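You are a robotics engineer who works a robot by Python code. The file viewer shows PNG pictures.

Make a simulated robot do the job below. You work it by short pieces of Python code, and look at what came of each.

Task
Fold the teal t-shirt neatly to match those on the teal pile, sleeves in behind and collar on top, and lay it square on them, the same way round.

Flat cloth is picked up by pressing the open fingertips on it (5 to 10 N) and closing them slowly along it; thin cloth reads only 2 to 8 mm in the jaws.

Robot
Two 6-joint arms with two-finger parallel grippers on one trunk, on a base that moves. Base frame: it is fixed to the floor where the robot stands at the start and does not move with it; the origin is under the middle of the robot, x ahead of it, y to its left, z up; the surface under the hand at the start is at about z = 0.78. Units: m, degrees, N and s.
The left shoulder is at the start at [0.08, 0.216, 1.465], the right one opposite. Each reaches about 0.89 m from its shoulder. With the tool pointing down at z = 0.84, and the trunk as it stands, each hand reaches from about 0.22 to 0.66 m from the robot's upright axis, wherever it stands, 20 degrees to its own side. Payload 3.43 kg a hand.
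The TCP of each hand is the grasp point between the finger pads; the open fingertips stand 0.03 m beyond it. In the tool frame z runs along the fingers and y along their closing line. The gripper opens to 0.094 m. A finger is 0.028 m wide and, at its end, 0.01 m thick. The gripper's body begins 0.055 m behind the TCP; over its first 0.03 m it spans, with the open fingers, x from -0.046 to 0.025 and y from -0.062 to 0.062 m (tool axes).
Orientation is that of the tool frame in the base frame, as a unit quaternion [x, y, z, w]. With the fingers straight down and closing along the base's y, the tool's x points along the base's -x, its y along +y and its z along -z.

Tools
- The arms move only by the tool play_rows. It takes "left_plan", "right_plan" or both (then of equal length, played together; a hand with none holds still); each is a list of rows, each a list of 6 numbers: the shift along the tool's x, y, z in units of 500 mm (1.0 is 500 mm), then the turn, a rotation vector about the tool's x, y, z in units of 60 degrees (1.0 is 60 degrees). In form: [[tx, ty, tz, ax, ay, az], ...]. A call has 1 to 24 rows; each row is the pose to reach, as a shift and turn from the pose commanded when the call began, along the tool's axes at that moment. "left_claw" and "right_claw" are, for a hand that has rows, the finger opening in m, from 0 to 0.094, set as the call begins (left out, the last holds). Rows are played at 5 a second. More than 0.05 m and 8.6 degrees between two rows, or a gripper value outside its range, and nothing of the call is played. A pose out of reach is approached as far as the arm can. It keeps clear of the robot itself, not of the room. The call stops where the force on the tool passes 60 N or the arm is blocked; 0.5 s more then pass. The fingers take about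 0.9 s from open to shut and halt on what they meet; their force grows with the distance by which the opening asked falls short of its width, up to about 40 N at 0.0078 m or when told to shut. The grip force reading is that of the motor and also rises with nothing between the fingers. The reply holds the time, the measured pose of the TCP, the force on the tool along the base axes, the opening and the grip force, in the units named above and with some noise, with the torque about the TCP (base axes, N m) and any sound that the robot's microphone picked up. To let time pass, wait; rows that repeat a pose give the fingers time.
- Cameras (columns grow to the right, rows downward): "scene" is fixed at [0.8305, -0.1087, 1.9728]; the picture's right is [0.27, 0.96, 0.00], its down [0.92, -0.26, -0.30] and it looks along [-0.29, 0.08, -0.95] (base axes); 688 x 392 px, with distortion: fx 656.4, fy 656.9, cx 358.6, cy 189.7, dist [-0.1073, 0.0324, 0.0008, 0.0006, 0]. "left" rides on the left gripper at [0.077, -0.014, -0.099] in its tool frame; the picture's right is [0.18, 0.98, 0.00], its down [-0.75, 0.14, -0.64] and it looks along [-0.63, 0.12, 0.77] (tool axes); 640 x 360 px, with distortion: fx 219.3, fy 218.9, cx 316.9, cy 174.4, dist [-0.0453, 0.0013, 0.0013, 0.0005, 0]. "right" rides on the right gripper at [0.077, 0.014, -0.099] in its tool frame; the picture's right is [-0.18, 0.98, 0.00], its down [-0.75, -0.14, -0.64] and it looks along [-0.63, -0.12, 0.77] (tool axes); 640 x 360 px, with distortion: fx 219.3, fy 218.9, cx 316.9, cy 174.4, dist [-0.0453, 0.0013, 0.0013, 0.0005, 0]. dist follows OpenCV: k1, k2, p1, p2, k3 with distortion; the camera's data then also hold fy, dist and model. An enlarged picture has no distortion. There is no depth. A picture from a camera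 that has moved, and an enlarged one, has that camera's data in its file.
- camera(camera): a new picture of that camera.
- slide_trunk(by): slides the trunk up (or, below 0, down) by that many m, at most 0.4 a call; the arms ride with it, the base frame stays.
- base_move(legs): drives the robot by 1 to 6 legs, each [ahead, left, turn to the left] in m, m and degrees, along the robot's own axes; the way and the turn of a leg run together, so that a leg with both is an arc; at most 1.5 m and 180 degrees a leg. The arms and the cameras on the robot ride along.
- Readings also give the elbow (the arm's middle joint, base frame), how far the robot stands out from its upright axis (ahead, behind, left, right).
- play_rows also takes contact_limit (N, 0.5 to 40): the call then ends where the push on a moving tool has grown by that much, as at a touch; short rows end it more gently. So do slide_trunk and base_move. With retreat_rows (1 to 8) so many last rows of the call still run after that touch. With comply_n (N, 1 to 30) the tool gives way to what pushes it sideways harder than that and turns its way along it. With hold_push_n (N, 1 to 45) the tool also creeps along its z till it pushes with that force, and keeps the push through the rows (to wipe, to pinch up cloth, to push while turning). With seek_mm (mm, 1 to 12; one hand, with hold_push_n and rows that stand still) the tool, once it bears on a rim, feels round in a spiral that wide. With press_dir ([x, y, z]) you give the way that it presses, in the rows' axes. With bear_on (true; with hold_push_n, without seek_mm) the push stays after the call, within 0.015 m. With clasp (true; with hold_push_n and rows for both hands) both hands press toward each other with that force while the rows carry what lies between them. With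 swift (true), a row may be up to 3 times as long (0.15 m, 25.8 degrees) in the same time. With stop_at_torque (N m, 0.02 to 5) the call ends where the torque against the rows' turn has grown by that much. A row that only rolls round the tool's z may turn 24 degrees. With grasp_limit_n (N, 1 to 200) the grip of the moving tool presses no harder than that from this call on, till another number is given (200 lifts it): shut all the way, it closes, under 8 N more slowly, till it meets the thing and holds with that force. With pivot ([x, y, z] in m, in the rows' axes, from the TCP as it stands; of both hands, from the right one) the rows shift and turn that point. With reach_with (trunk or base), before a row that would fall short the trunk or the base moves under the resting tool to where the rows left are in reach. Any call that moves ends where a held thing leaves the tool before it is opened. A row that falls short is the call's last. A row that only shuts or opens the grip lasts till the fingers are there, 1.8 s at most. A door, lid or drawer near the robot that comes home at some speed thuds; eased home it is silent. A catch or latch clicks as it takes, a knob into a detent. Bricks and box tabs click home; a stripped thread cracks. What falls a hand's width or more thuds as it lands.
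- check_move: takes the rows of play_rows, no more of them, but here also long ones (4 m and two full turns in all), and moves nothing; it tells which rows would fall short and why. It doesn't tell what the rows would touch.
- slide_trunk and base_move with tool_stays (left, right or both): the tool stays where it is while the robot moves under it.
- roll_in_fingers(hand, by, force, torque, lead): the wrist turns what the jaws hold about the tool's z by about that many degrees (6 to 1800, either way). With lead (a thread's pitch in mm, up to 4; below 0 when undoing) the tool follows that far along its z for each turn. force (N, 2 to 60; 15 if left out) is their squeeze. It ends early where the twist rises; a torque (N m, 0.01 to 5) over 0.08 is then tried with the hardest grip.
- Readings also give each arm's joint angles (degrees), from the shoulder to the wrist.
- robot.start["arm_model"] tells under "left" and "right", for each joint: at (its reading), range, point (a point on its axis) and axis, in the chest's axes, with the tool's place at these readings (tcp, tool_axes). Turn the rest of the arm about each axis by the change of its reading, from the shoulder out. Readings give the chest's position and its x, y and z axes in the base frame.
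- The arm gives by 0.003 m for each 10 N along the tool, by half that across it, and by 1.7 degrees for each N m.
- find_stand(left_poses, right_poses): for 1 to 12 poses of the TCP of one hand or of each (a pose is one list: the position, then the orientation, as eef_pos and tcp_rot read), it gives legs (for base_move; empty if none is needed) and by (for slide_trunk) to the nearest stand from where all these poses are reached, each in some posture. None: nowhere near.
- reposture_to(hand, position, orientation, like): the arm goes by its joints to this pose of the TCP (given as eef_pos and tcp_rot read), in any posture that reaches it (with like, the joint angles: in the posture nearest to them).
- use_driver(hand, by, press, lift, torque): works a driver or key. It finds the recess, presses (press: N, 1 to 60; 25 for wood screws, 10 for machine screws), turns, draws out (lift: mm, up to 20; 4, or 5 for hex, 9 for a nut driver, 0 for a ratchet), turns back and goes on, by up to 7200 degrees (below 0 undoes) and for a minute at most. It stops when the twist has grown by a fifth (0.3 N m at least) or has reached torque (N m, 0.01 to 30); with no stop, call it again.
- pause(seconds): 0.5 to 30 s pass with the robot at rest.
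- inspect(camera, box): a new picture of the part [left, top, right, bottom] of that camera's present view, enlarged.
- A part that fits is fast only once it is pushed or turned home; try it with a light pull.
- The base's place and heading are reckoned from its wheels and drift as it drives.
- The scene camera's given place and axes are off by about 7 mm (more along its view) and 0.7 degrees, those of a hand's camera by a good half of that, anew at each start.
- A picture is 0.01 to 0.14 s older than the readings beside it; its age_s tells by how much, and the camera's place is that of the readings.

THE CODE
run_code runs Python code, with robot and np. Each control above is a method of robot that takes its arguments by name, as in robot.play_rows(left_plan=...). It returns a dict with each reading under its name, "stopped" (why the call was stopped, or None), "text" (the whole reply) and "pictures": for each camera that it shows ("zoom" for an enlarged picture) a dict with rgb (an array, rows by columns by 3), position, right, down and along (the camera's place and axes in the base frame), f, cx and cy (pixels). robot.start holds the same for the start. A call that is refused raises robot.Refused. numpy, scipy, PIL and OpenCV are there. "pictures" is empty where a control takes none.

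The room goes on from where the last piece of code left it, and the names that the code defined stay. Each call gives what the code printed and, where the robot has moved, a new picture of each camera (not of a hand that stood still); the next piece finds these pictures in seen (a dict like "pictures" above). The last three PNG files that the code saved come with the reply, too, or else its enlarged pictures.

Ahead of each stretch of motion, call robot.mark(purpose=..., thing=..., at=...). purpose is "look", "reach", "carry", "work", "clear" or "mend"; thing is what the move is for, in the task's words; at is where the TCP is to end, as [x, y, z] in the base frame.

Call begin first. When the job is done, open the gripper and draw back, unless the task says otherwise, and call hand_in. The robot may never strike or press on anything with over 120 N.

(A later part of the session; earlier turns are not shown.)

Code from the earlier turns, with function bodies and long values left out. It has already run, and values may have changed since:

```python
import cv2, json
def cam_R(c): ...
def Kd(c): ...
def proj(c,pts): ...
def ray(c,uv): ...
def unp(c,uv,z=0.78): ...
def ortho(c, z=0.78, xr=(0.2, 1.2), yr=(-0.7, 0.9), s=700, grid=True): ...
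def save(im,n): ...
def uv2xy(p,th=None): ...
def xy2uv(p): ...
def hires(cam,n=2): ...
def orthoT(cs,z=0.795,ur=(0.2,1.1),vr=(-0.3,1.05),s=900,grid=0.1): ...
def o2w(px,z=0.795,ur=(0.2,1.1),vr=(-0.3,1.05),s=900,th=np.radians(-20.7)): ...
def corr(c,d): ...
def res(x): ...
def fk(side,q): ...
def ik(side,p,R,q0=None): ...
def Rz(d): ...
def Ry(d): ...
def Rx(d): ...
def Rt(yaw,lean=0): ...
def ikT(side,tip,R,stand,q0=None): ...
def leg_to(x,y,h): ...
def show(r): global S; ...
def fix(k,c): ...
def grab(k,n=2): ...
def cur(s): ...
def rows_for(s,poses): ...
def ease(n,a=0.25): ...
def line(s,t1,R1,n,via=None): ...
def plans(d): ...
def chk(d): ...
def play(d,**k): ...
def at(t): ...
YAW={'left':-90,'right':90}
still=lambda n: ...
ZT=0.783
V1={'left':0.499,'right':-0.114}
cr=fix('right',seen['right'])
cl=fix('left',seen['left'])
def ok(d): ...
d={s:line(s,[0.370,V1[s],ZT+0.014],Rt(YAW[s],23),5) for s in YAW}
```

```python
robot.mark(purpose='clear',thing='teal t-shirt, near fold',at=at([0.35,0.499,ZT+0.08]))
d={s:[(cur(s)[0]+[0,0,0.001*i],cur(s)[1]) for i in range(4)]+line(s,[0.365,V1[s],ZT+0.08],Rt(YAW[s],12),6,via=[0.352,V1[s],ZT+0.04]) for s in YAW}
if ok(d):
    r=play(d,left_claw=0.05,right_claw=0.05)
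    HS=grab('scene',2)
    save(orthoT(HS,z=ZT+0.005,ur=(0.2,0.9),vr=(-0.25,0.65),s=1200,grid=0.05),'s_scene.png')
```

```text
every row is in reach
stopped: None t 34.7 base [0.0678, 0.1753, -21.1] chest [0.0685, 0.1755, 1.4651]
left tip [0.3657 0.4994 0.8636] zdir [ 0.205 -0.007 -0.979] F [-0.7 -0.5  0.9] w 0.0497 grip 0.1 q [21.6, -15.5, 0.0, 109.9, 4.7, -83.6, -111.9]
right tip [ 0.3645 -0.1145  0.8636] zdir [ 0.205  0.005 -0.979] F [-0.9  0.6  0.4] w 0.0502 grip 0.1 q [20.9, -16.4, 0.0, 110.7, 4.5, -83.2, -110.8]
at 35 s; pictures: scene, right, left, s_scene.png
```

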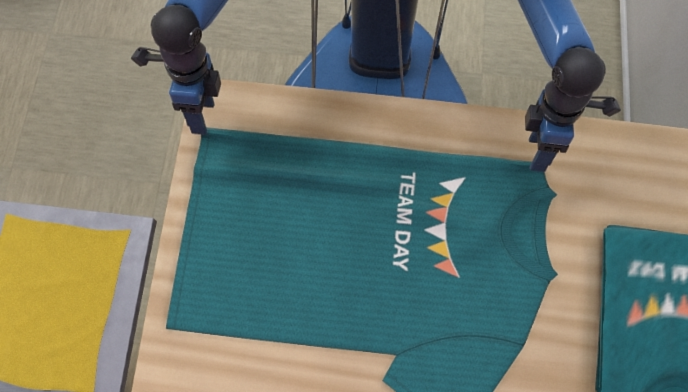

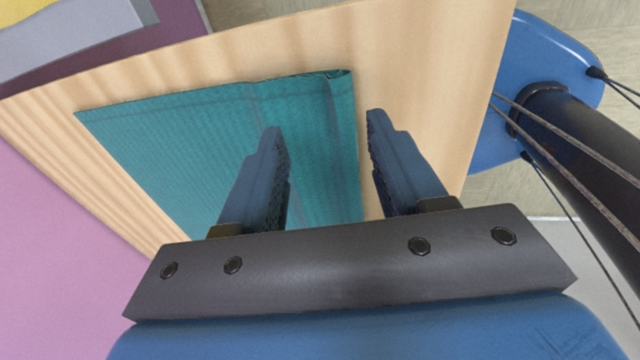

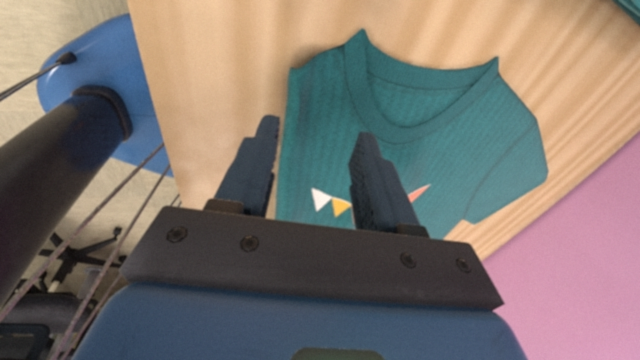

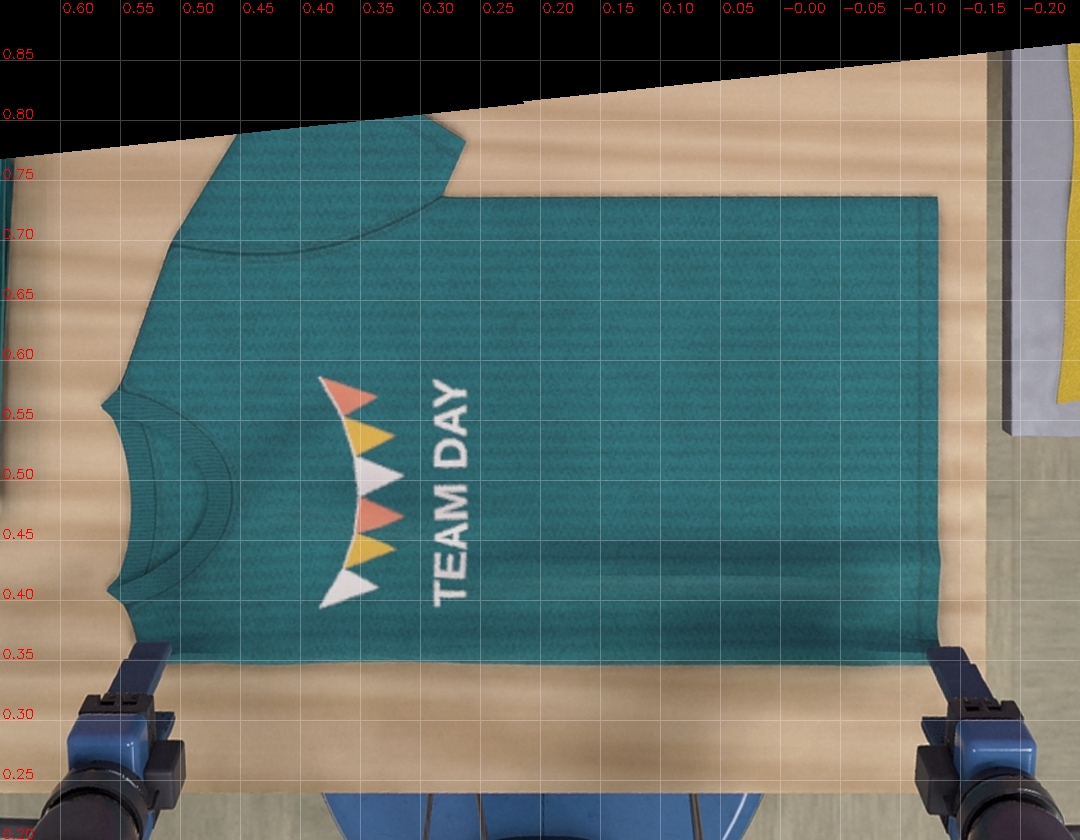

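```python
robot.inspect(camera='right',box=[215,45,385,140])
for cz in (1.42,1.40,1.38):
  st=(-0.001,0.188,0.3,cz);print('chest',cz)
  for nm,u,h,l in [('hover',.622,0.08,0),('pinch2',.622,0,0),('mid',.5,.13,10),('apex2',.375,.24,15),('apex2',.375,.24,20),('apex2',.375,.24,25),('mid',.45,.17,8),('end2',.60,.014,-10),('end2',.60,.014,-16),('end2',.60,.014,-22)]:
    o=[]
    for side,v,yaw in(('left',.499,-90),('right',-.107,90)):
        q,e,pts=ikT(side,[u,v,ZT+h],Rt(yaw,l),st);o+=[q.round(0),round(e,1)]
    print(nm,l,*o,pts[3].round(2))
```

```text
chest 1.42
hover 0 [  10.   35.    0.   54.   -0.  -89. -100.] 0.0 [  9.  33.   0.  56.  -0. -89. -98.] 0.0 [ 0.31 -0.06  1.14]
pinch2 0 [  10.   46.    0.   16.   -0.  -63. -100.] 0.0 [  9.  42.   0.  25.  -0. -67. -98.] 0.0 [ 0.35 -0.07  1.18]
mid 10 [  14.    7.    0.  104.    2. -101. -103.] 0.0 [  12.    7.    0.  105.    2. -101. -101.] 0.0 [ 0.16 -0.04  1.06]
apex2 15 [  22.   -8.    0.  140.    6. -115. -108.] 11.7 [  19.   -9.    0.  141.    5. -115. -106.] 11.0 [ 0.06 -0.02  1.06]
apex2 20 [  23.   -9.    0.  142.    9. -114. -109.] 0.0 [  21.  -11.    0.  143.    7. -113. -106.] 0.0 [ 0.05 -0.02  1.06]
apex2 25 [  25.  -13.    0.  143.   11. -107. -110.] 0.0 [  22.  -15.    0.  145.   10. -106. -108.] 0.0 [ 0.03 -0.01  1.06]
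mid 8 [  15.    3.    0.  116.    2. -112. -105.] 0.0 [  14.    3.    0.  117.    2. -112. -102.] 0.0 [ 0.13 -0.04  1.06]
end2 -10 [  9.  50.   0.  12.  -2. -71. -99.] 6.4 [  8.  49.   0.  12.  -1. -71. -98.] 3.6 [ 0.38 -0.07  1.21]
end2 -16 [  9.  50.   0.  13.  -3. -74. -98.] 22.6 [  8.  50.   0.  12.  -2. -74. -97.] 19.9 [ 0.38 -0.07  1.21]
end2 -22 [  9.  50.   0.  13.  -3. -77. -98.] 39.1 [  8.  50.   0.  12.  -3. -77. -97.] 36.5 [ 0.38 -0.07  1.22]
chest 1.4
hover 0 [  10.   34.    0.   58.   -0.  -93. -100.] 0.0 [  9.  33.   0.  60.  -0. -93. -98.] 0.0 [ 0.31 -0.06  1.12]
pinch2 0 [  10.   39.    0.   34.   -0.  -73. -100.] 0.0 [  9.  38.   0.  37.  -0. -75. -98.] 0.0 [ 0.33 -0.06  1.14]
mid 10 [  14.    8.    0.  106.    2. -105. -103.] 0.0 [  12.    7.    0.  107.    2. -105. -101.] 0.0 [ 0.16 -0.04  1.05]
apex2 15 [  22.   -8.    0.  143.    6. -115. -108.] 22.3 [  19.   -9.    0.  144.    5. -115. -105.] 21.5 [ 0.06 -0.02  1.04]
apex2 20 [  23.   -9.    0.  144.    9. -115. -108.] 7.8 [  21.  -10.    0.  145.    8. -115. -106.] 6.8 [ 0.06 -0.02  1.04]
apex2 25 [  25.  -11.    0.  146.   11. -112. -109.] 0.0 [  22.  -12.    0.  147.   10. -111. -107.] 0.0 [ 0.04 -0.01  1.04]
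mid 8 [  15.    4.    0.  119.    2. -115. -104.] 1.8 [  14.    4.    0.  120.    2. -115. -102.] 2.1 [ 0.14 -0.04  1.04]
end2 -10 [  9.  47.   0.  22.  -2. -79. -99.] 0.0 [  8.  44.   0.  28.  -1. -82. -98.] 0.0 [ 0.35 -0.07  1.16]
end2 -16 [  9.  51.   0.  13.  -3. -77. -98.] 14.7 [  8.  51.   0.  12.  -2. -77. -97.] 11.9 [ 0.38 -0.07  1.2 ]
end2 -22 [  9.  52.   0.  12.  -3. -80. -98.] 31.3 [  8.  52.   0.  12.  -3. -80. -97.] 28.6 [ 0.38 -0.07  1.2 ]
chest 1.38
hover 0 [  10.   34.    0.   62.   -0.  -96. -100.] 0.0 [  9.  33.   0.  64.  -0. -97. -98.] 0.0 [ 0.31 -0.06  1.1 ]
pinch2 0 [  10.   37.    0.   42.   -0.  -79. -100.] 0.0 [  9.  36.   0.  45.  -0. -80. -98.] 0.0 [ 0.32 -0.06  1.11]
mid 10 [  14.    9.    0.  109.    3. -108. -103.] 0.0 [  12.    9.    0.  110.    2. -108. -101.] 0.0 [ 0.17 -0.05  1.03]
apex2 15 [  22.   -8.    0.  145.    7. -115. -108.] 32.8 [  19.   -9.    0.  147.    6. -115. -105.] 32.1 [ 0.06 -0.02  1.02]
apex2 20 [  23.   -9.    0.  147.    9. -115. -108.] 18.3 [  21.   -9.    0.  147.    8. -115. -105.] 17.9 [ 0.06 -0.02  1.02]
apex2 25 [  25.   -8.    0.  147.   12. -115. -108.] 6.1 [  23.   -9.    0.  147.   11. -115. -106.] 10.8 [ 0.06 -0.02  1.02]
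mid 8 [  15.    4.    0.  121.    2. -115. -104.] 12.7 [  14.    3.    0.  123.    2. -115. -102.] 13.0 [ 0.14 -0.04  1.02]
end2 -10 [  9.  42.   0.  35.  -2. -87. -99.] 0.0 [  8.  40.   0.  38.  -1. -88. -98.] 0.0 [ 0.34 -0.06  1.13]
end2 -16 [  9.  53.   0.  13.  -3. -80. -98.] 7.1 [  8.  53.   0.  12.  -2. -80. -97.] 4.3 [ 0.39 -0.07  1.19]
end2 -22 [  9.  53.   0.  13.  -3. -83. -98.] 23.9 [  8.  53.   0.  12.  -3. -83. -97.] 21.1 [ 0.39 -0.07  1.19]
at 35 s; pictures: 072_zoom.png
```

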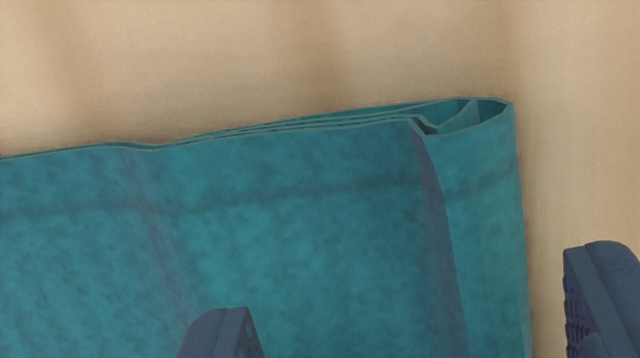

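```python
def relief(im,s1=4,s2=40,g=12):
    a=im[...,1].astype(np.float32)+im[...,2]
    m=((im[...,0].astype(int)<0.75*im[...,1])&(im[...,1]>20)).astype(np.float32)
    f=lambda s:cv2.GaussianBlur(a*m,(0,0),s)/(cv2.GaussianBlur(m,(0,0),s)+1e-4)
    o=np.clip(128+128*g*(f(s1)/(f(s2)+1e-3)-1),0,255)*m
    return o.astype(np.uint8)
im=orthoT(HS,z=ZT+0.005,ur=(0.3,0.8),vr=(-0.2,0.6),s=1200,grid=0)
save(relief(im),'rel.png')
```

```text
at 35 s; pictures: rel.png
```

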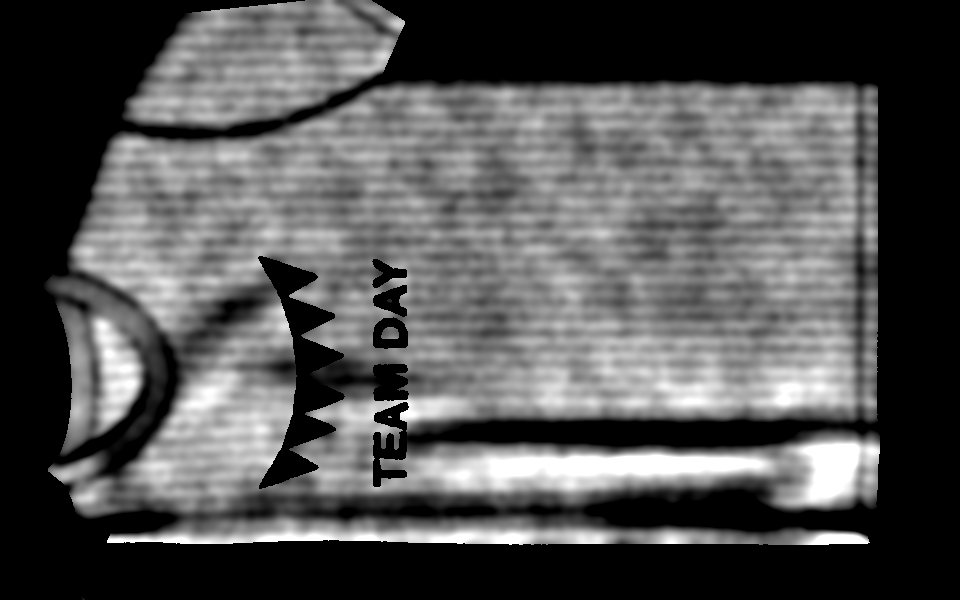

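```python
V2={'left':0.499,'right':-0.107}
robot.mark(purpose='reach',thing='teal t-shirt, far fold line',at=at([0.622,0.499,ZT]))
d={s:line(s,[0.622,V2[s],ZT+0.073],Rt(YAW[s],0),10) for s in YAW}
if ok(d):
    r=play(d)
    r=show(robot.slide_trunk(by=-0.066))
    H2={k:grab(k,1) for k in('left','right')}
    a=orthoT(H2['left'],z=0.787,ur=(0.3,0.9),vr=(0.35,0.65),s=1500,grid=0.05);b=orthoT(H2['right'],z=0.787,ur=(0.3,0.9),vr=(-0.25,0.05),s=1500,grid=0.05)
    save(np.hstack([a,b]),'h.png')
```

```text
every row is in reach
stopped: None t 37.1 base [0.0678, 0.1753, -21.1] chest [0.0688, 0.1754, 1.4651]
left tip [0.6221 0.4985 0.8554] zdir [-0.003 -0.001 -1.   ] F [-2.3 -0.3  1. ] w 0.0497 grip 0.1 q [9.5, 38.3, 0.0, 37.7, 0.0, -76.1, -99.7]
right tip [ 0.6221 -0.1064  0.8552] zdir [-0.003 -0.001 -1.   ] F [-0.6  1.4  0.7] w 0.0502 grip 0.0 q [8.6, 36.8, 0.0, 40.4, -0.1, -77.2, -98.3]
stopped: None t 38.4 base [0.0678, 0.1753, -21.1] chest [0.0684, 0.1756, 1.399]
left tip [0.6222 0.4985 0.7899] zdir [ 0.  0. -1.] F [-0.4 -0.7  0.3] w 0.0497 grip 0.1 q [9.5, 38.2, 0.0, 37.9, 0.0, -76.1, -99.7]
right tip [ 0.6219 -0.1067  0.7905] zdir [ 0.  0. -1.] F [-0.1  1.7  0.9] w 0.0502 grip 0.0 q [8.7, 36.6, 0.0, 41.0, 0.0, -77.5, -98.4]
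at 38 s; pictures: scene, right, left, h.png
```

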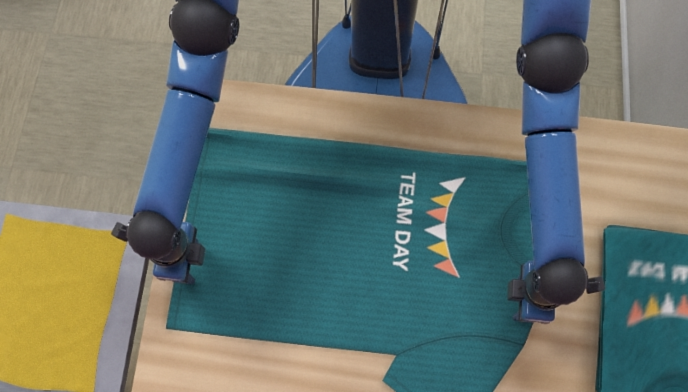

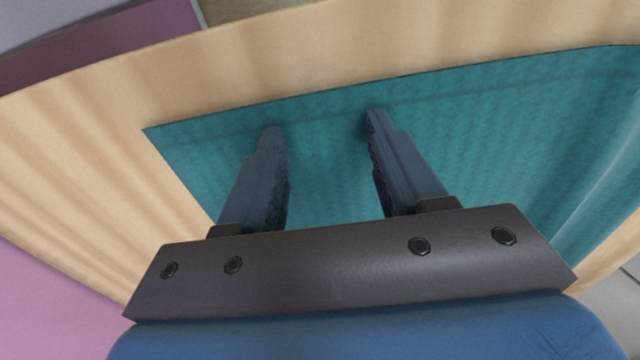

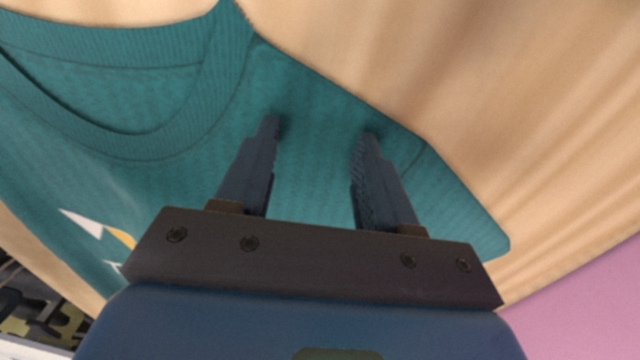

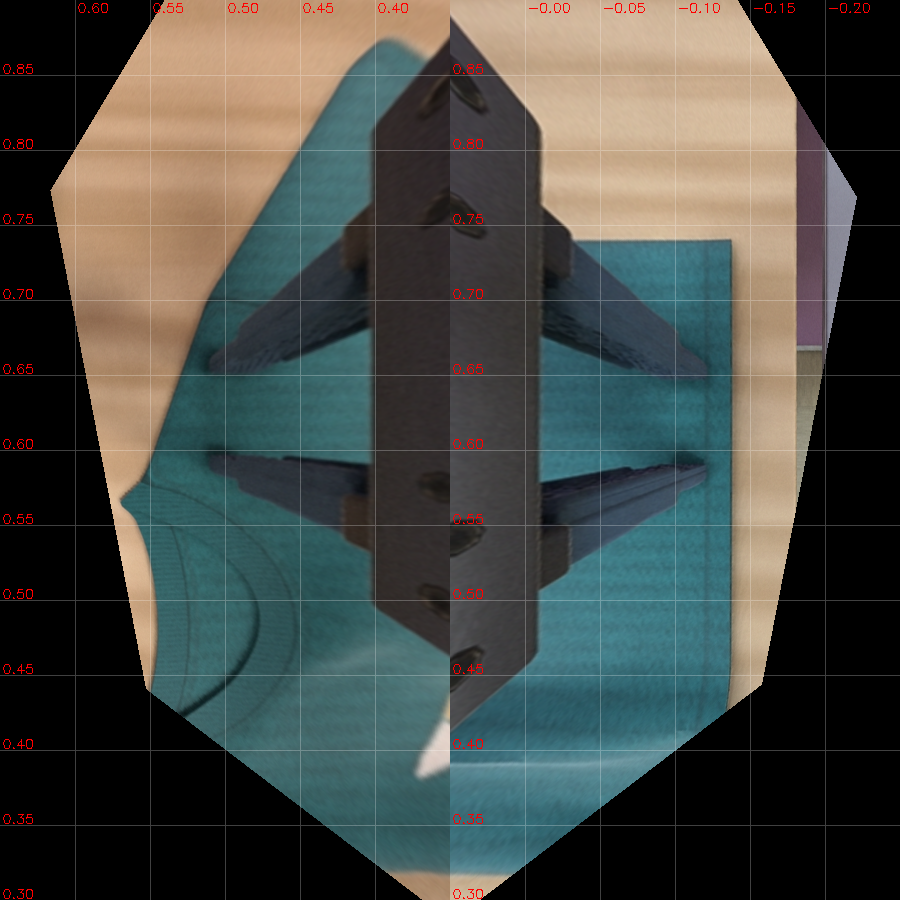

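```python
r=show(robot.play_rows(left_plan=still(12),right_plan=still(12),hold_push_n=8))
if min(r['left_ft_force'][2],r['right_ft_force'][2])>5.5:
    robot.mark(purpose='work',thing='teal t-shirt, pinch the far fold line',at=at([0.622,0.499,0.783]))
    r=show(robot.play_rows(left_plan=still(4),right_plan=still(4),hold_push_n=8,left_claw=0,right_claw=0,grasp_limit_n=7.5))
    robot.inspect(camera='right',box=[265,75,375,150]);robot.inspect(camera='left',box=[265,65,385,155])
    HS=grab('scene',2)
    save(orthoT(HS,z=ZT+0.005,ur=(0.2,0.9),vr=(-0.25,0.65),s=1200,grid=0.05),'s_scene.png')
    c=fix('right',robot.inspect(camera='right',box=[265,75,375,150])['pictures']['zoom']);save(c['rgb'],'zr.png')
    c=fix('left',robot.inspect(camera='left',box=[265,65,385,155])['pictures']['zoom']);save(c['rgb'],'zl.png')
```

```text
stopped: None t 41.1 base [0.0678, 0.1753, -21.1] chest [0.0663, 0.1763, 1.3991]
left tip [0.6225 0.4985 0.7824] zdir [ 0.003  0.001 -1.   ] F [-1.3 -0.5 10. ] w 0.0497 grip 0.1 q [9.5, 40.0, 0.0, 32.8, 0.0, -72.9, -99.7]
right tip [ 0.6221 -0.1071  0.7826] zdir [ 0.003  0.001 -1.   ] F [0.1 3.4 7.2] w 0.0502 grip 0.0 q [8.7, 38.2, 0.0, 36.4, 0.0, -74.5, -98.4]
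stopped: None t 45.9 base [0.0678, 0.1753, -21.1] chest [0.0666, 0.1763, 1.399]
left tip [0.623  0.4989 0.7827] zdir [ 0.005  0.004 -1.   ] F [-0.8 -1.9  8.6] w 0.0046 grip 10.2 q [9.5, 39.8, 0.0, 33.4, -0.2, -73.0, -99.6]
right tip [ 0.6224 -0.1072  0.7826] zdir [-0.002 -0.006 -1.   ] F [-1.7  2.3  7.6] w 0.0054 grip 5.4 q [8.6, 38.4, 0.0, 35.9, -0.3, -74.4, -98.2]
at 46 s; pictures: scene, right, left, s_scene.png, zr.png, zl.png
```

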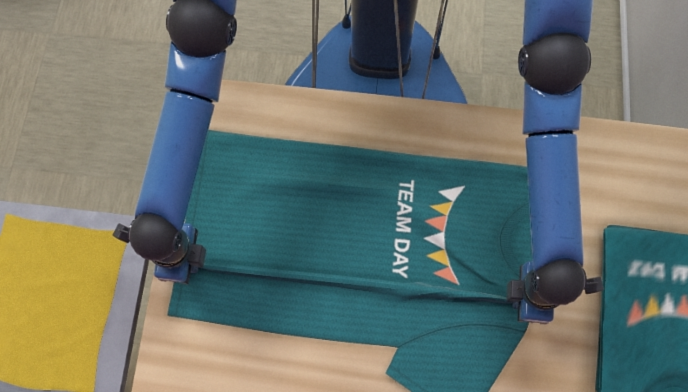

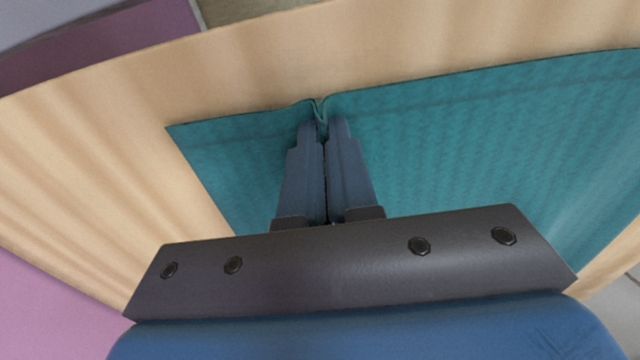

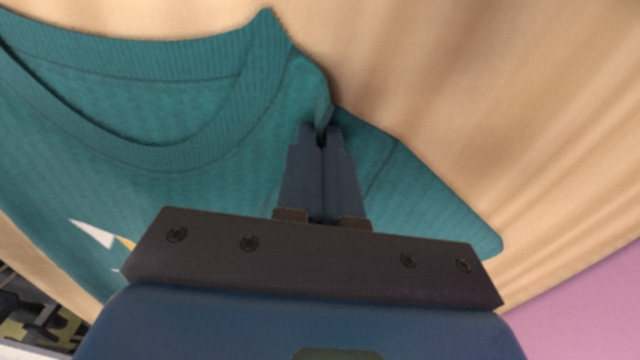

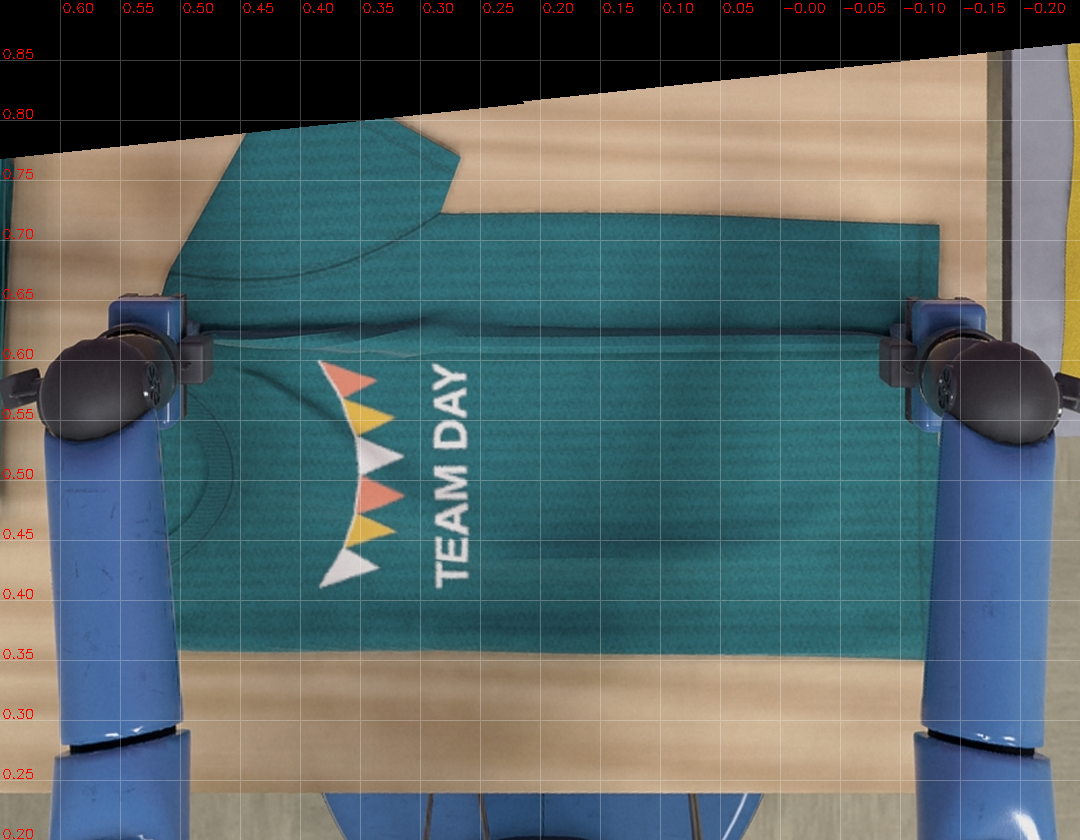

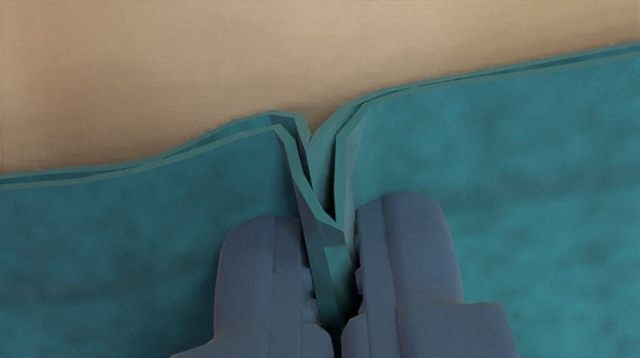

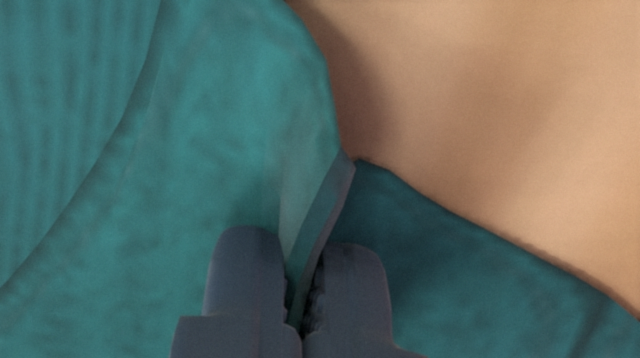

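```python
V2={'left':0.5015,'right':-0.110}
d={s:[(cur(s)[0]+[0,0,0.0005],cur(s)[1])]*2+line(s,[0.378,V2[s],ZT+0.25],Rt(YAW[s],26),20,via=[0.515,V2[s],ZT+0.135]) for s in YAW}
if ok(d):
    robot.mark(purpose='work',thing='teal t-shirt, fold the far side behind',at=at([0.365,0.5,ZT+0.247]))
    r=play(d,left_claw=0,right_claw=0,grasp_limit_n=25)
    robot.inspect(camera='left',box=[200,10,470,190]);robot.inspect(camera='right',box=[190,10,460,190]);robot.inspect(camera='scene',box=[160,60,600,310])
```

```text
right hand would fall short: row 22 (row 22: joint 3 at its end (1 is at the shoulder); short by 0.004 m and 0.0 degrees; the last pose is in reach with the trunk moved by 0.05 m; with reach_with the robot looks for a place from which the rows are in reach)
at 46 s; pictures: scene
```

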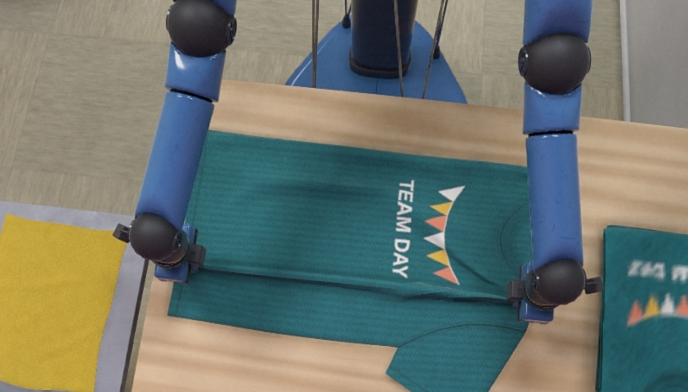

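```python
d={s:[(cur(s)[0]+[0,0,0.0005],cur(s)[1])]*2+line(s,[0.382,V2[s],ZT+0.246],Rt(YAW[s],24.5),20,via=[0.515,V2[s],ZT+0.135]) for s in YAW}
if ok(d):
    robot.mark(purpose='work',thing='teal t-shirt, fold the far side behind',at=at([0.37,0.5,ZT+0.243]))
    r=play(d,left_claw=0,right_claw=0,grasp_limit_n=25)
    robot.inspect(camera='left',box=[200,10,470,190]);robot.inspect(camera='right',box=[190,10,460,190]);robot.inspect(camera='scene',box=[160,60,600,310])
```

```text
every row is in reach
stopped: None t 50.6 base [0.0678, 0.1753, -21.1] chest [0.0682, 0.1758, 1.399]
left tip [0.3821 0.5019 1.0266] zdir [ 0.406 -0.002 -0.914] F [ 1.  -2.2 -2.2] w 0.0041 grip 22.1 q [24.7, -7.8, 0.0, 144.7, 10.9, -114.7, -108.5]
right tip [ 0.3809 -0.1108  1.0247] zdir [ 0.412  0.011 -0.911] F [ 1.8  2.7 -0.7] w 0.0035 grip 24.2 q [23.2, -9.7, 0.0, 145.9, 10.7, -113.4, -106.7]
at 51 s; pictures: scene, right, left, 097_zoom.png, 098_zoom.png, 099_zoom.png
```

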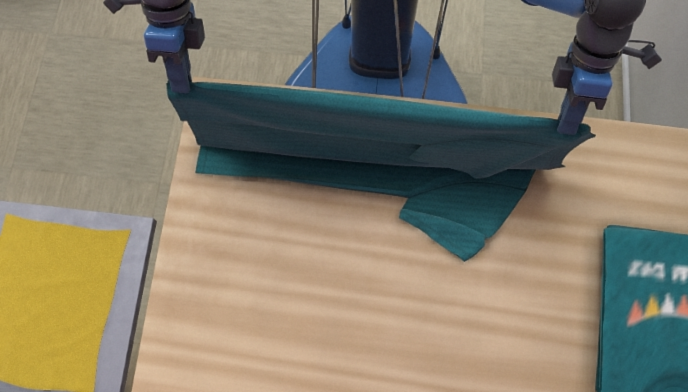

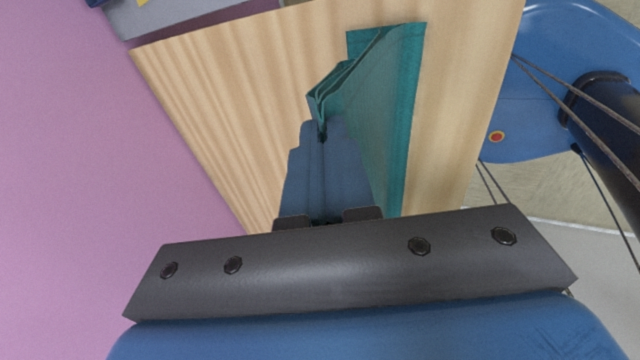

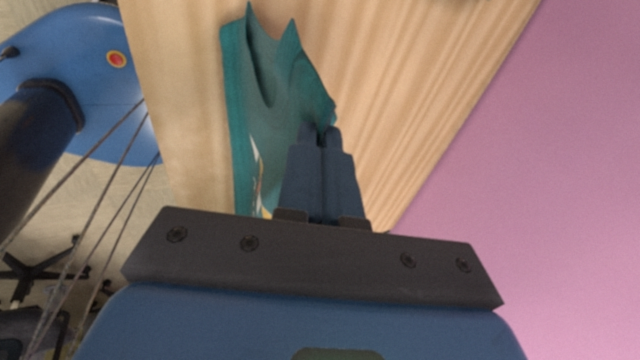

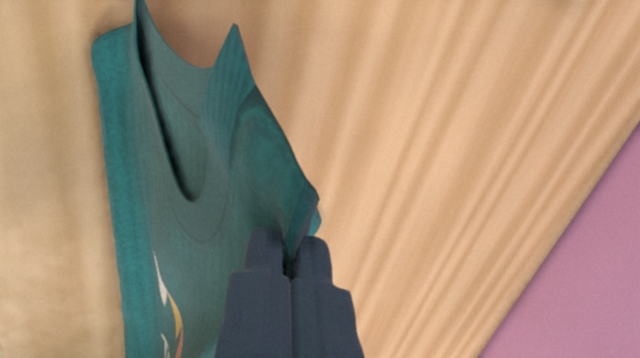

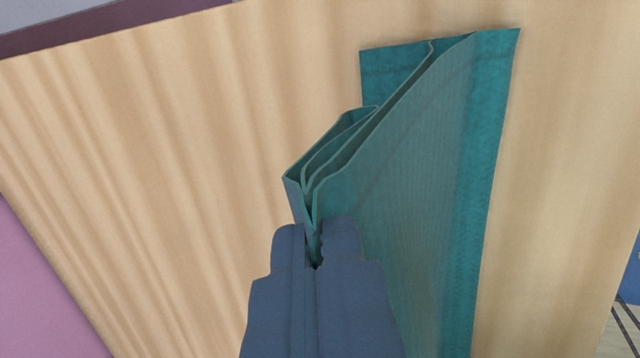

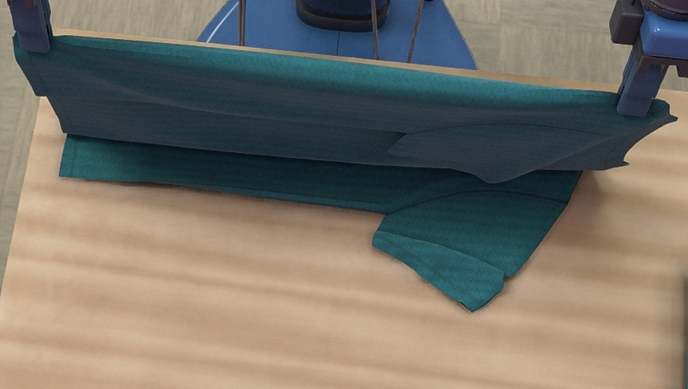

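```python
z1=fix('scene',robot.inspect(camera='scene',box=[385,130,565,270])['pictures']['zoom']);save(np.clip(z1['rgb'].astype(float)*1.7,0,255).astype(np.uint8),'z1.png')
HS=grab('scene',2)
save(orthoT(HS,z=ZT+0.005,ur=(0.15,0.7),vr=(-0.25,0.65),s=1200,grid=0.05),'s_scene.png')
cr=fix('right',seen['right']);cl=fix('left',seen['left'])
print('near fold hem',xy2uv(unp(cr,[(426,22),(401,215)],ZT+.006)),'flap edge',xy2uv(unp(cr,[(346,31)],ZT+.004)),'near fold collar',xy2uv(unp(cl,[(220,30),(235,212)],ZT+.006)))
```

```text
near fold hem [[ 0.3327 -0.1353  0.789 ]
 [ 0.3456  0.2489  0.789 ]] flap edge [[ 0.4375 -0.137   0.787 ]] near fold collar [[0.343  0.5232 0.789 ]
 [0.3462 0.1535 0.789 ]]
at 52 s; pictures: z1.png, s_scene.png
```

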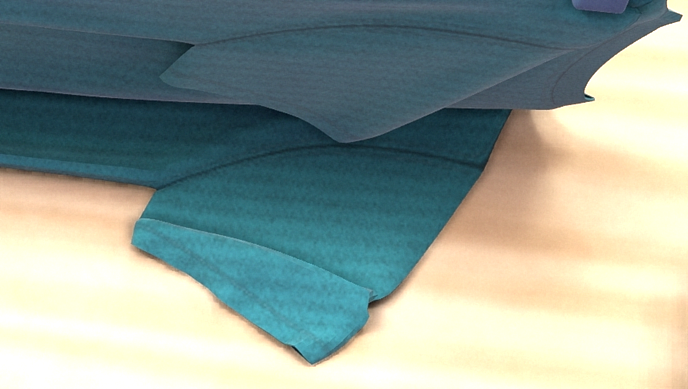

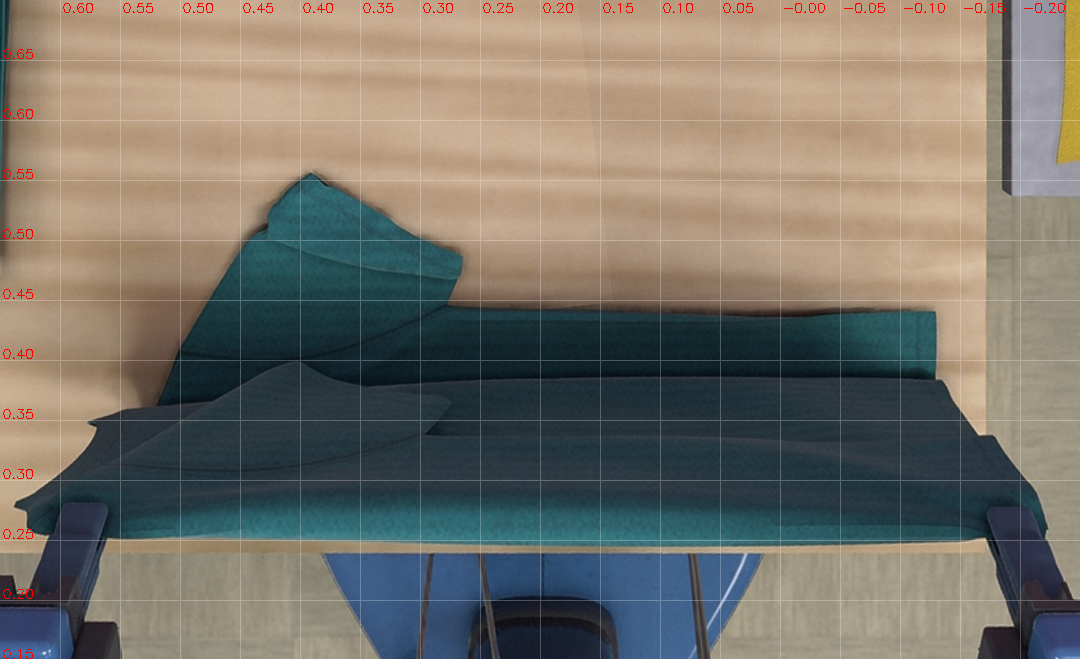

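```python
robot.mark(purpose='work',thing='teal t-shirt, fold the far side behind',at=at([0.345,0.5,ZT+0.243]))
r=show(robot.slide_trunk(by=0.075,tool_stays='both'))
d={s:line(s,[0.350,V2[s],ZT+0.244],Rt(YAW[s],10),6) for s in YAW}
if ok(d):
    r=play(d)
    HS=grab('scene',2)
    save(np.clip(orthoT(HS,z=ZT+0.005,ur=(0.15,0.7),vr=(-0.25,0.65),s=1200,grid=0.05)*1.3,0,255).astype(np.uint8),'s_scene.png')
    save(robot.inspect(camera='right',box=[220,10,460,160])['pictures']['zoom']['rgb'],'zr.png')
    save(robot.inspect(camera='left',box=[200,10,470,190])['pictures']['zoom']['rgb'],'zl.png')
```

```text
stopped: None t 53.7 base [0.0678, 0.1753, -21.1] chest [0.0683, 0.1757, 1.4741]
left tip [0.382  0.5019 1.0263] zdir [ 0.409 -0.004 -0.913] F [-1.3 -2.4  0. ] w 0.0041 grip 22.0 q [25.0, -15.9, 0.0, 135.6, 10.3, -97.6, -111.9]
right tip [ 0.3814 -0.1104  1.0239] zdir [ 0.412  0.011 -0.911] F [-0.9  3.8 -0.9] w 0.0035 grip 24.3 q [23.1, -17.5, 0.0, 136.3, 9.8, -96.3, -109.8]
every row is in reach
stopped: None t 55.4 base [0.0678, 0.1753, -21.1] chest [0.0686, 0.1755, 1.4735]
left tip [0.3506 0.5018 1.027 ] zdir [ 0.174  0.007 -0.985] F [-0.3 -3.  -0.2] w 0.0041 grip 20.8 q [22.2, -11.0, 0.0, 135.2, 3.9, -114.7, -110.7]
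right tip [ 0.3504 -0.1107  1.0277] zdir [ 0.18  -0.005 -0.984] F [0.9 2.2 0.5] w 0.0035 grip 24.1 q [20.3, -12.3, 0.0, 136.4, 3.7, -114.2, -108.0]
at 56 s; pictures: scene, right, left, s_scene.png, zr.png, zl.png
```

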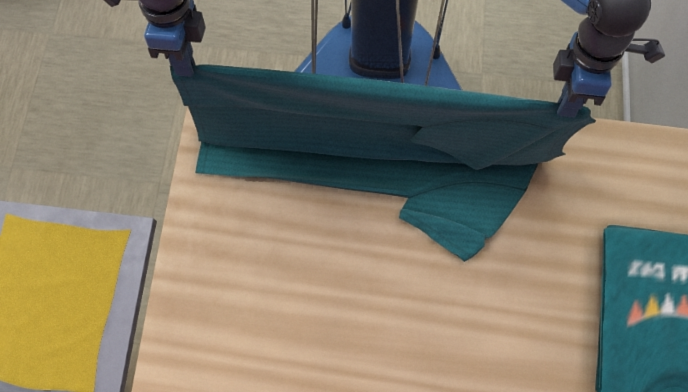

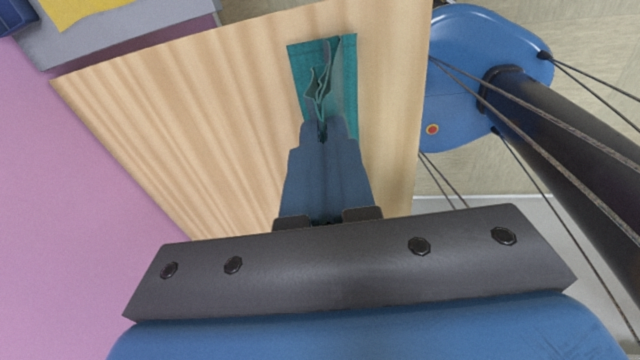

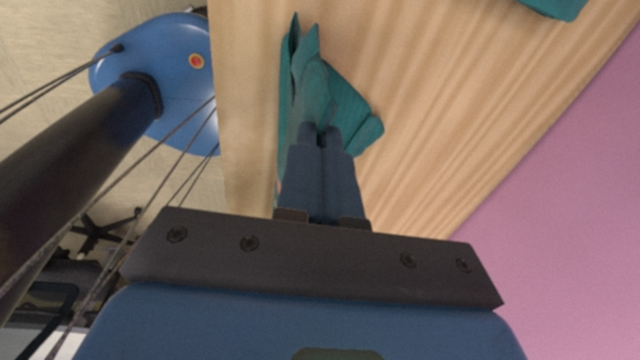

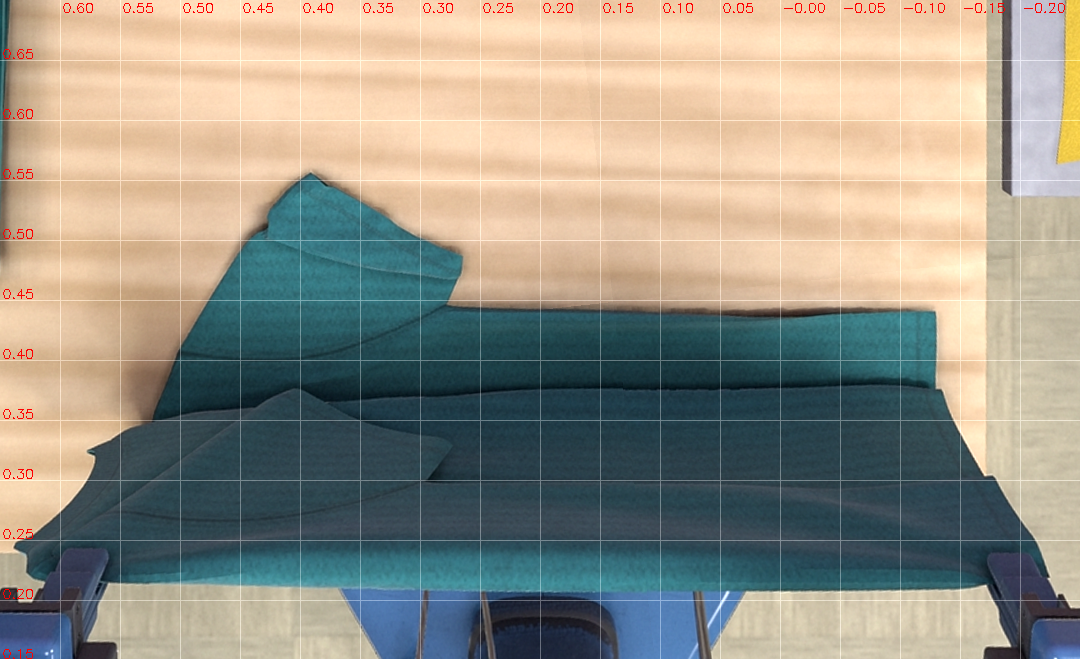

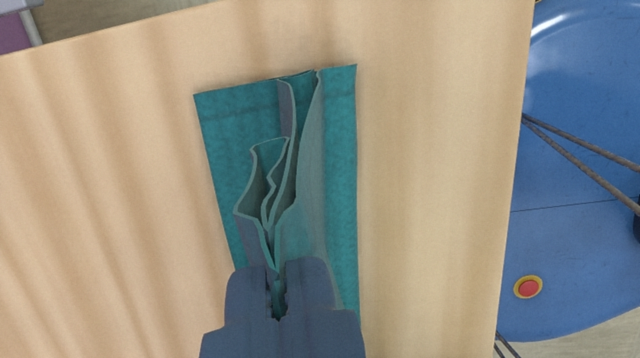

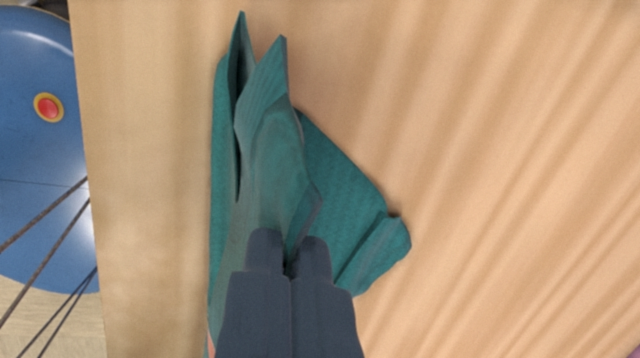

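```python
d={s:line(s,[0.555,V2[s],ZT+0.058],Rt(YAW[s],-8),18,via=[0.455,V2[s],ZT+0.162]) for s in YAW}
if ok(d):
    robot.mark(purpose='work',thing='teal t-shirt, fold the far side behind',at=at([0.608,0.5,ZT+0.012]))
    r=play(d)
    r=show(robot.slide_trunk(by=-0.125,tool_stays='both'))
    HS=grab('scene',2)
    save(orthoT(HS,z=ZT+0.008,ur=(0.25,0.75),vr=(-0.25,0.65),s=1200,grid=0.05),'s_scene.png')
    save(robot.inspect(camera='right',box=[240,0,580,190])['pictures']['zoom']['rgb'],'zr.png')
    save(robot.inspect(camera='left',box=[60,0,400,190])['pictures']['zoom']['rgb'],'zl.png')
```

```text
every row is in reach
stopped: None t 60.1 base [0.0678, 0.1753, -21.1] chest [0.0688, 0.1754, 1.4735]
left tip [0.5553 0.5005 0.842 ] zdir [-0.138 -0.007 -0.99 ] F [-1.2 -2.   2. ] w 0.0041 grip 21.5 q [10.6, 30.8, 0.0, 46.5, -1.1, -85.1, -100.9]
right tip [ 0.5542 -0.1096  0.8404] zdir [-0.14  -0.004 -0.99 ] F [-0.8  0.7  3.1] w 0.0035 grip 24.3 q [9.5, 29.5, 0.0, 48.4, -1.5, -85.7, -99.0]
stopped: None t 62.5 base [0.0678, 0.1753, -21.1] chest [0.0687, 0.1755, 1.3515]
left tip [0.5554 0.5001 0.8427] zdir [-0.138 -0.007 -0.99 ] F [-0.1 -0.6 -0.7] w 0.0041 grip 21.9 q [10.5, 27.6, 0.0, 74.1, -1.1, -109.6, -101.4]
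right tip [ 0.5549 -0.1092  0.842 ] zdir [-0.14  -0.004 -0.99 ] F [-0.5  0.4  1. ] w 0.0035 grip 23.9 q [9.4, 26.7, 0.0, 75.5, -1.5, -110.0, -99.6]
at 63 s; pictures: scene, right, left, s_scene.png, zr.png, zl.png
```

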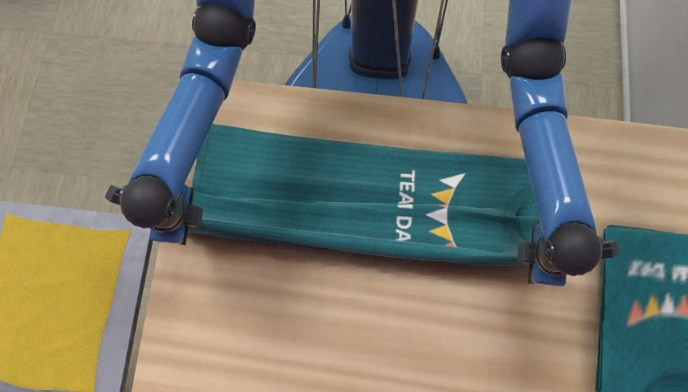

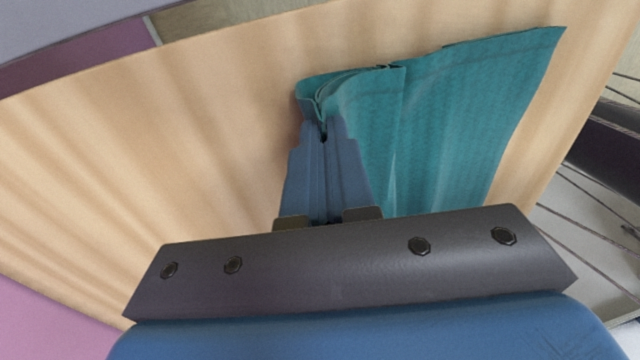

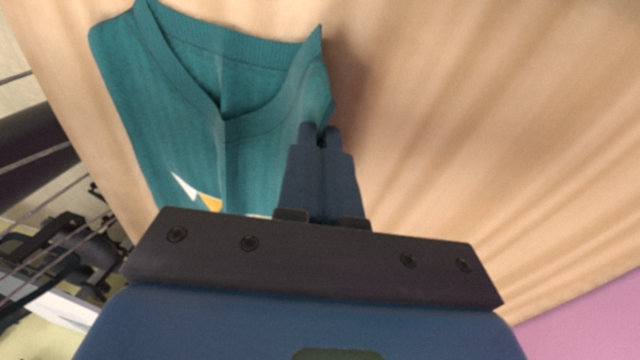

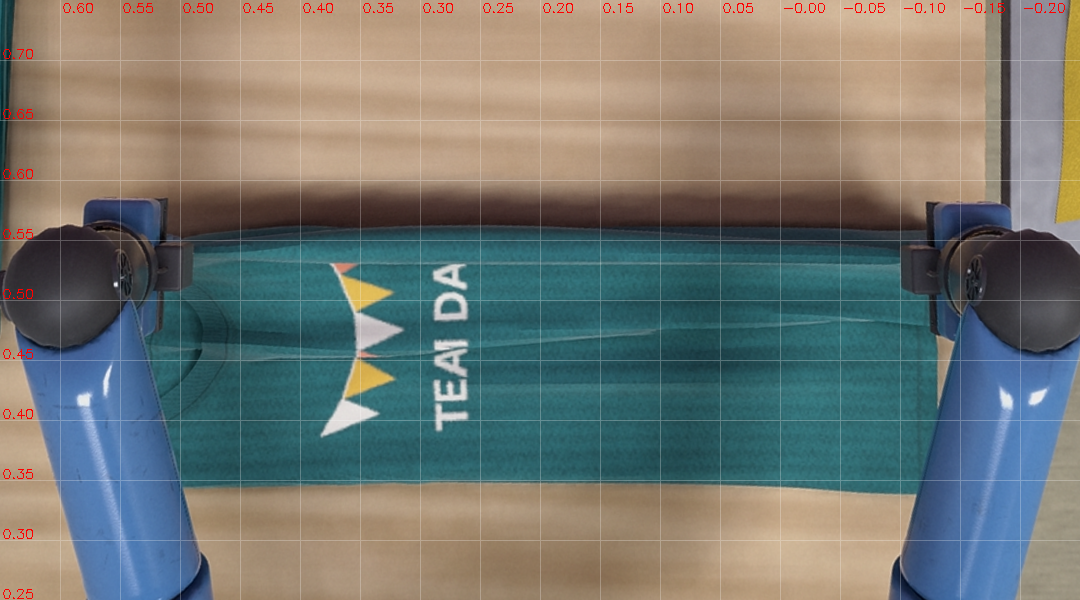

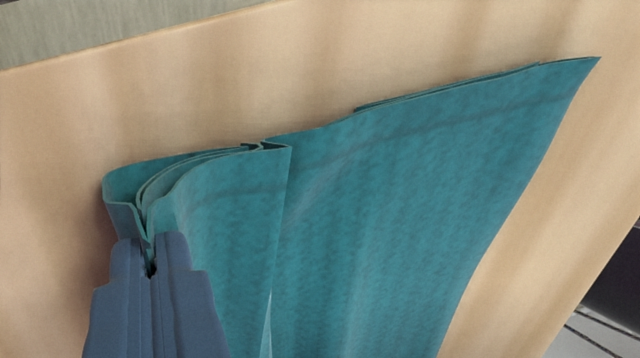

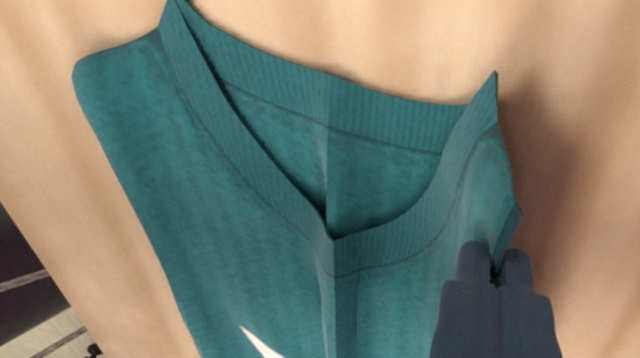

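```python
d={s:line(s,[0.602,V2[s],ZT+0.017],Rt(YAW[s],-19),9,via=[0.597,V2[s],ZT+0.05]) for s in YAW}
def look2():
    global HS
    HS=grab('scene',2)
    save(orthoT(HS,z=ZT+0.008,ur=(0.25,0.75),vr=(-0.25,0.65),s=1200,grid=0.05),'s_scene.png')
    save(robot.inspect(camera='right',box=[240,0,640,225])['pictures']['zoom']['rgb'],'zr.png')
    save(robot.inspect(camera='left',box=[0,0,400,225])['pictures']['zoom']['rgb'],'zl.png')
if ok(d):
    r=play(d);look2()
```

```text
left hand would fall short: row 9 (row 9: the arm is stretched; short by 0.006 m and 1.0 degrees; the last pose is in reach with the trunk moved by -0.05 m; with reach_with the robot looks for a place from which the rows are in reach)
at 63 s; pictures: scene
```

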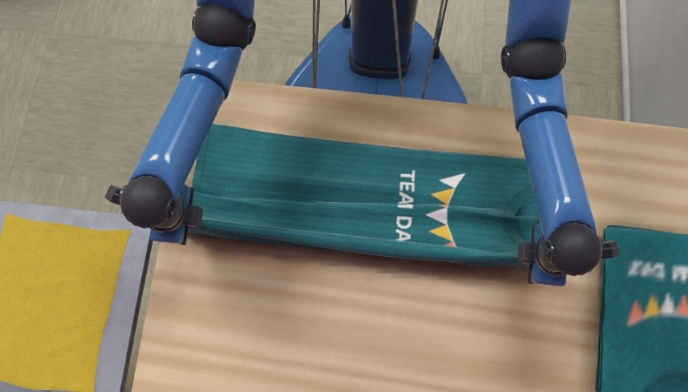

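```python
d={s:line(s,[0.602,V2[s],ZT+0.018],Rt(YAW[s],-14),9,via=[0.597,V2[s],ZT+0.05]) for s in YAW}
if ok(d):
    r=play(d);look2()
```

```text
every row is in reach
stopped: None t 64.9 base [0.0678, 0.1753, -21.1] chest [0.0688, 0.1756, 1.349]
left tip [0.6017 0.5021 0.7999] zdir [-0.239  0.001 -0.971] F [-0.8  0.7  0.7] w 0.0038 grip 21.2 q [9.2, 44.7, 0.0, 35.8, -2.3, -94.1, -99.2]
right tip [ 0.6023 -0.1099  0.8004] zdir [-0.237 -0.002 -0.972] F [-1.1  1.3  0.6] w 0.0035 grip 24.5 q [8.4, 43.1, 0.0, 39.0, -2.0, -95.6, -98.1]
at 65 s; pictures: scene, right, left, s_scene.png, zr.png, zl.png
```

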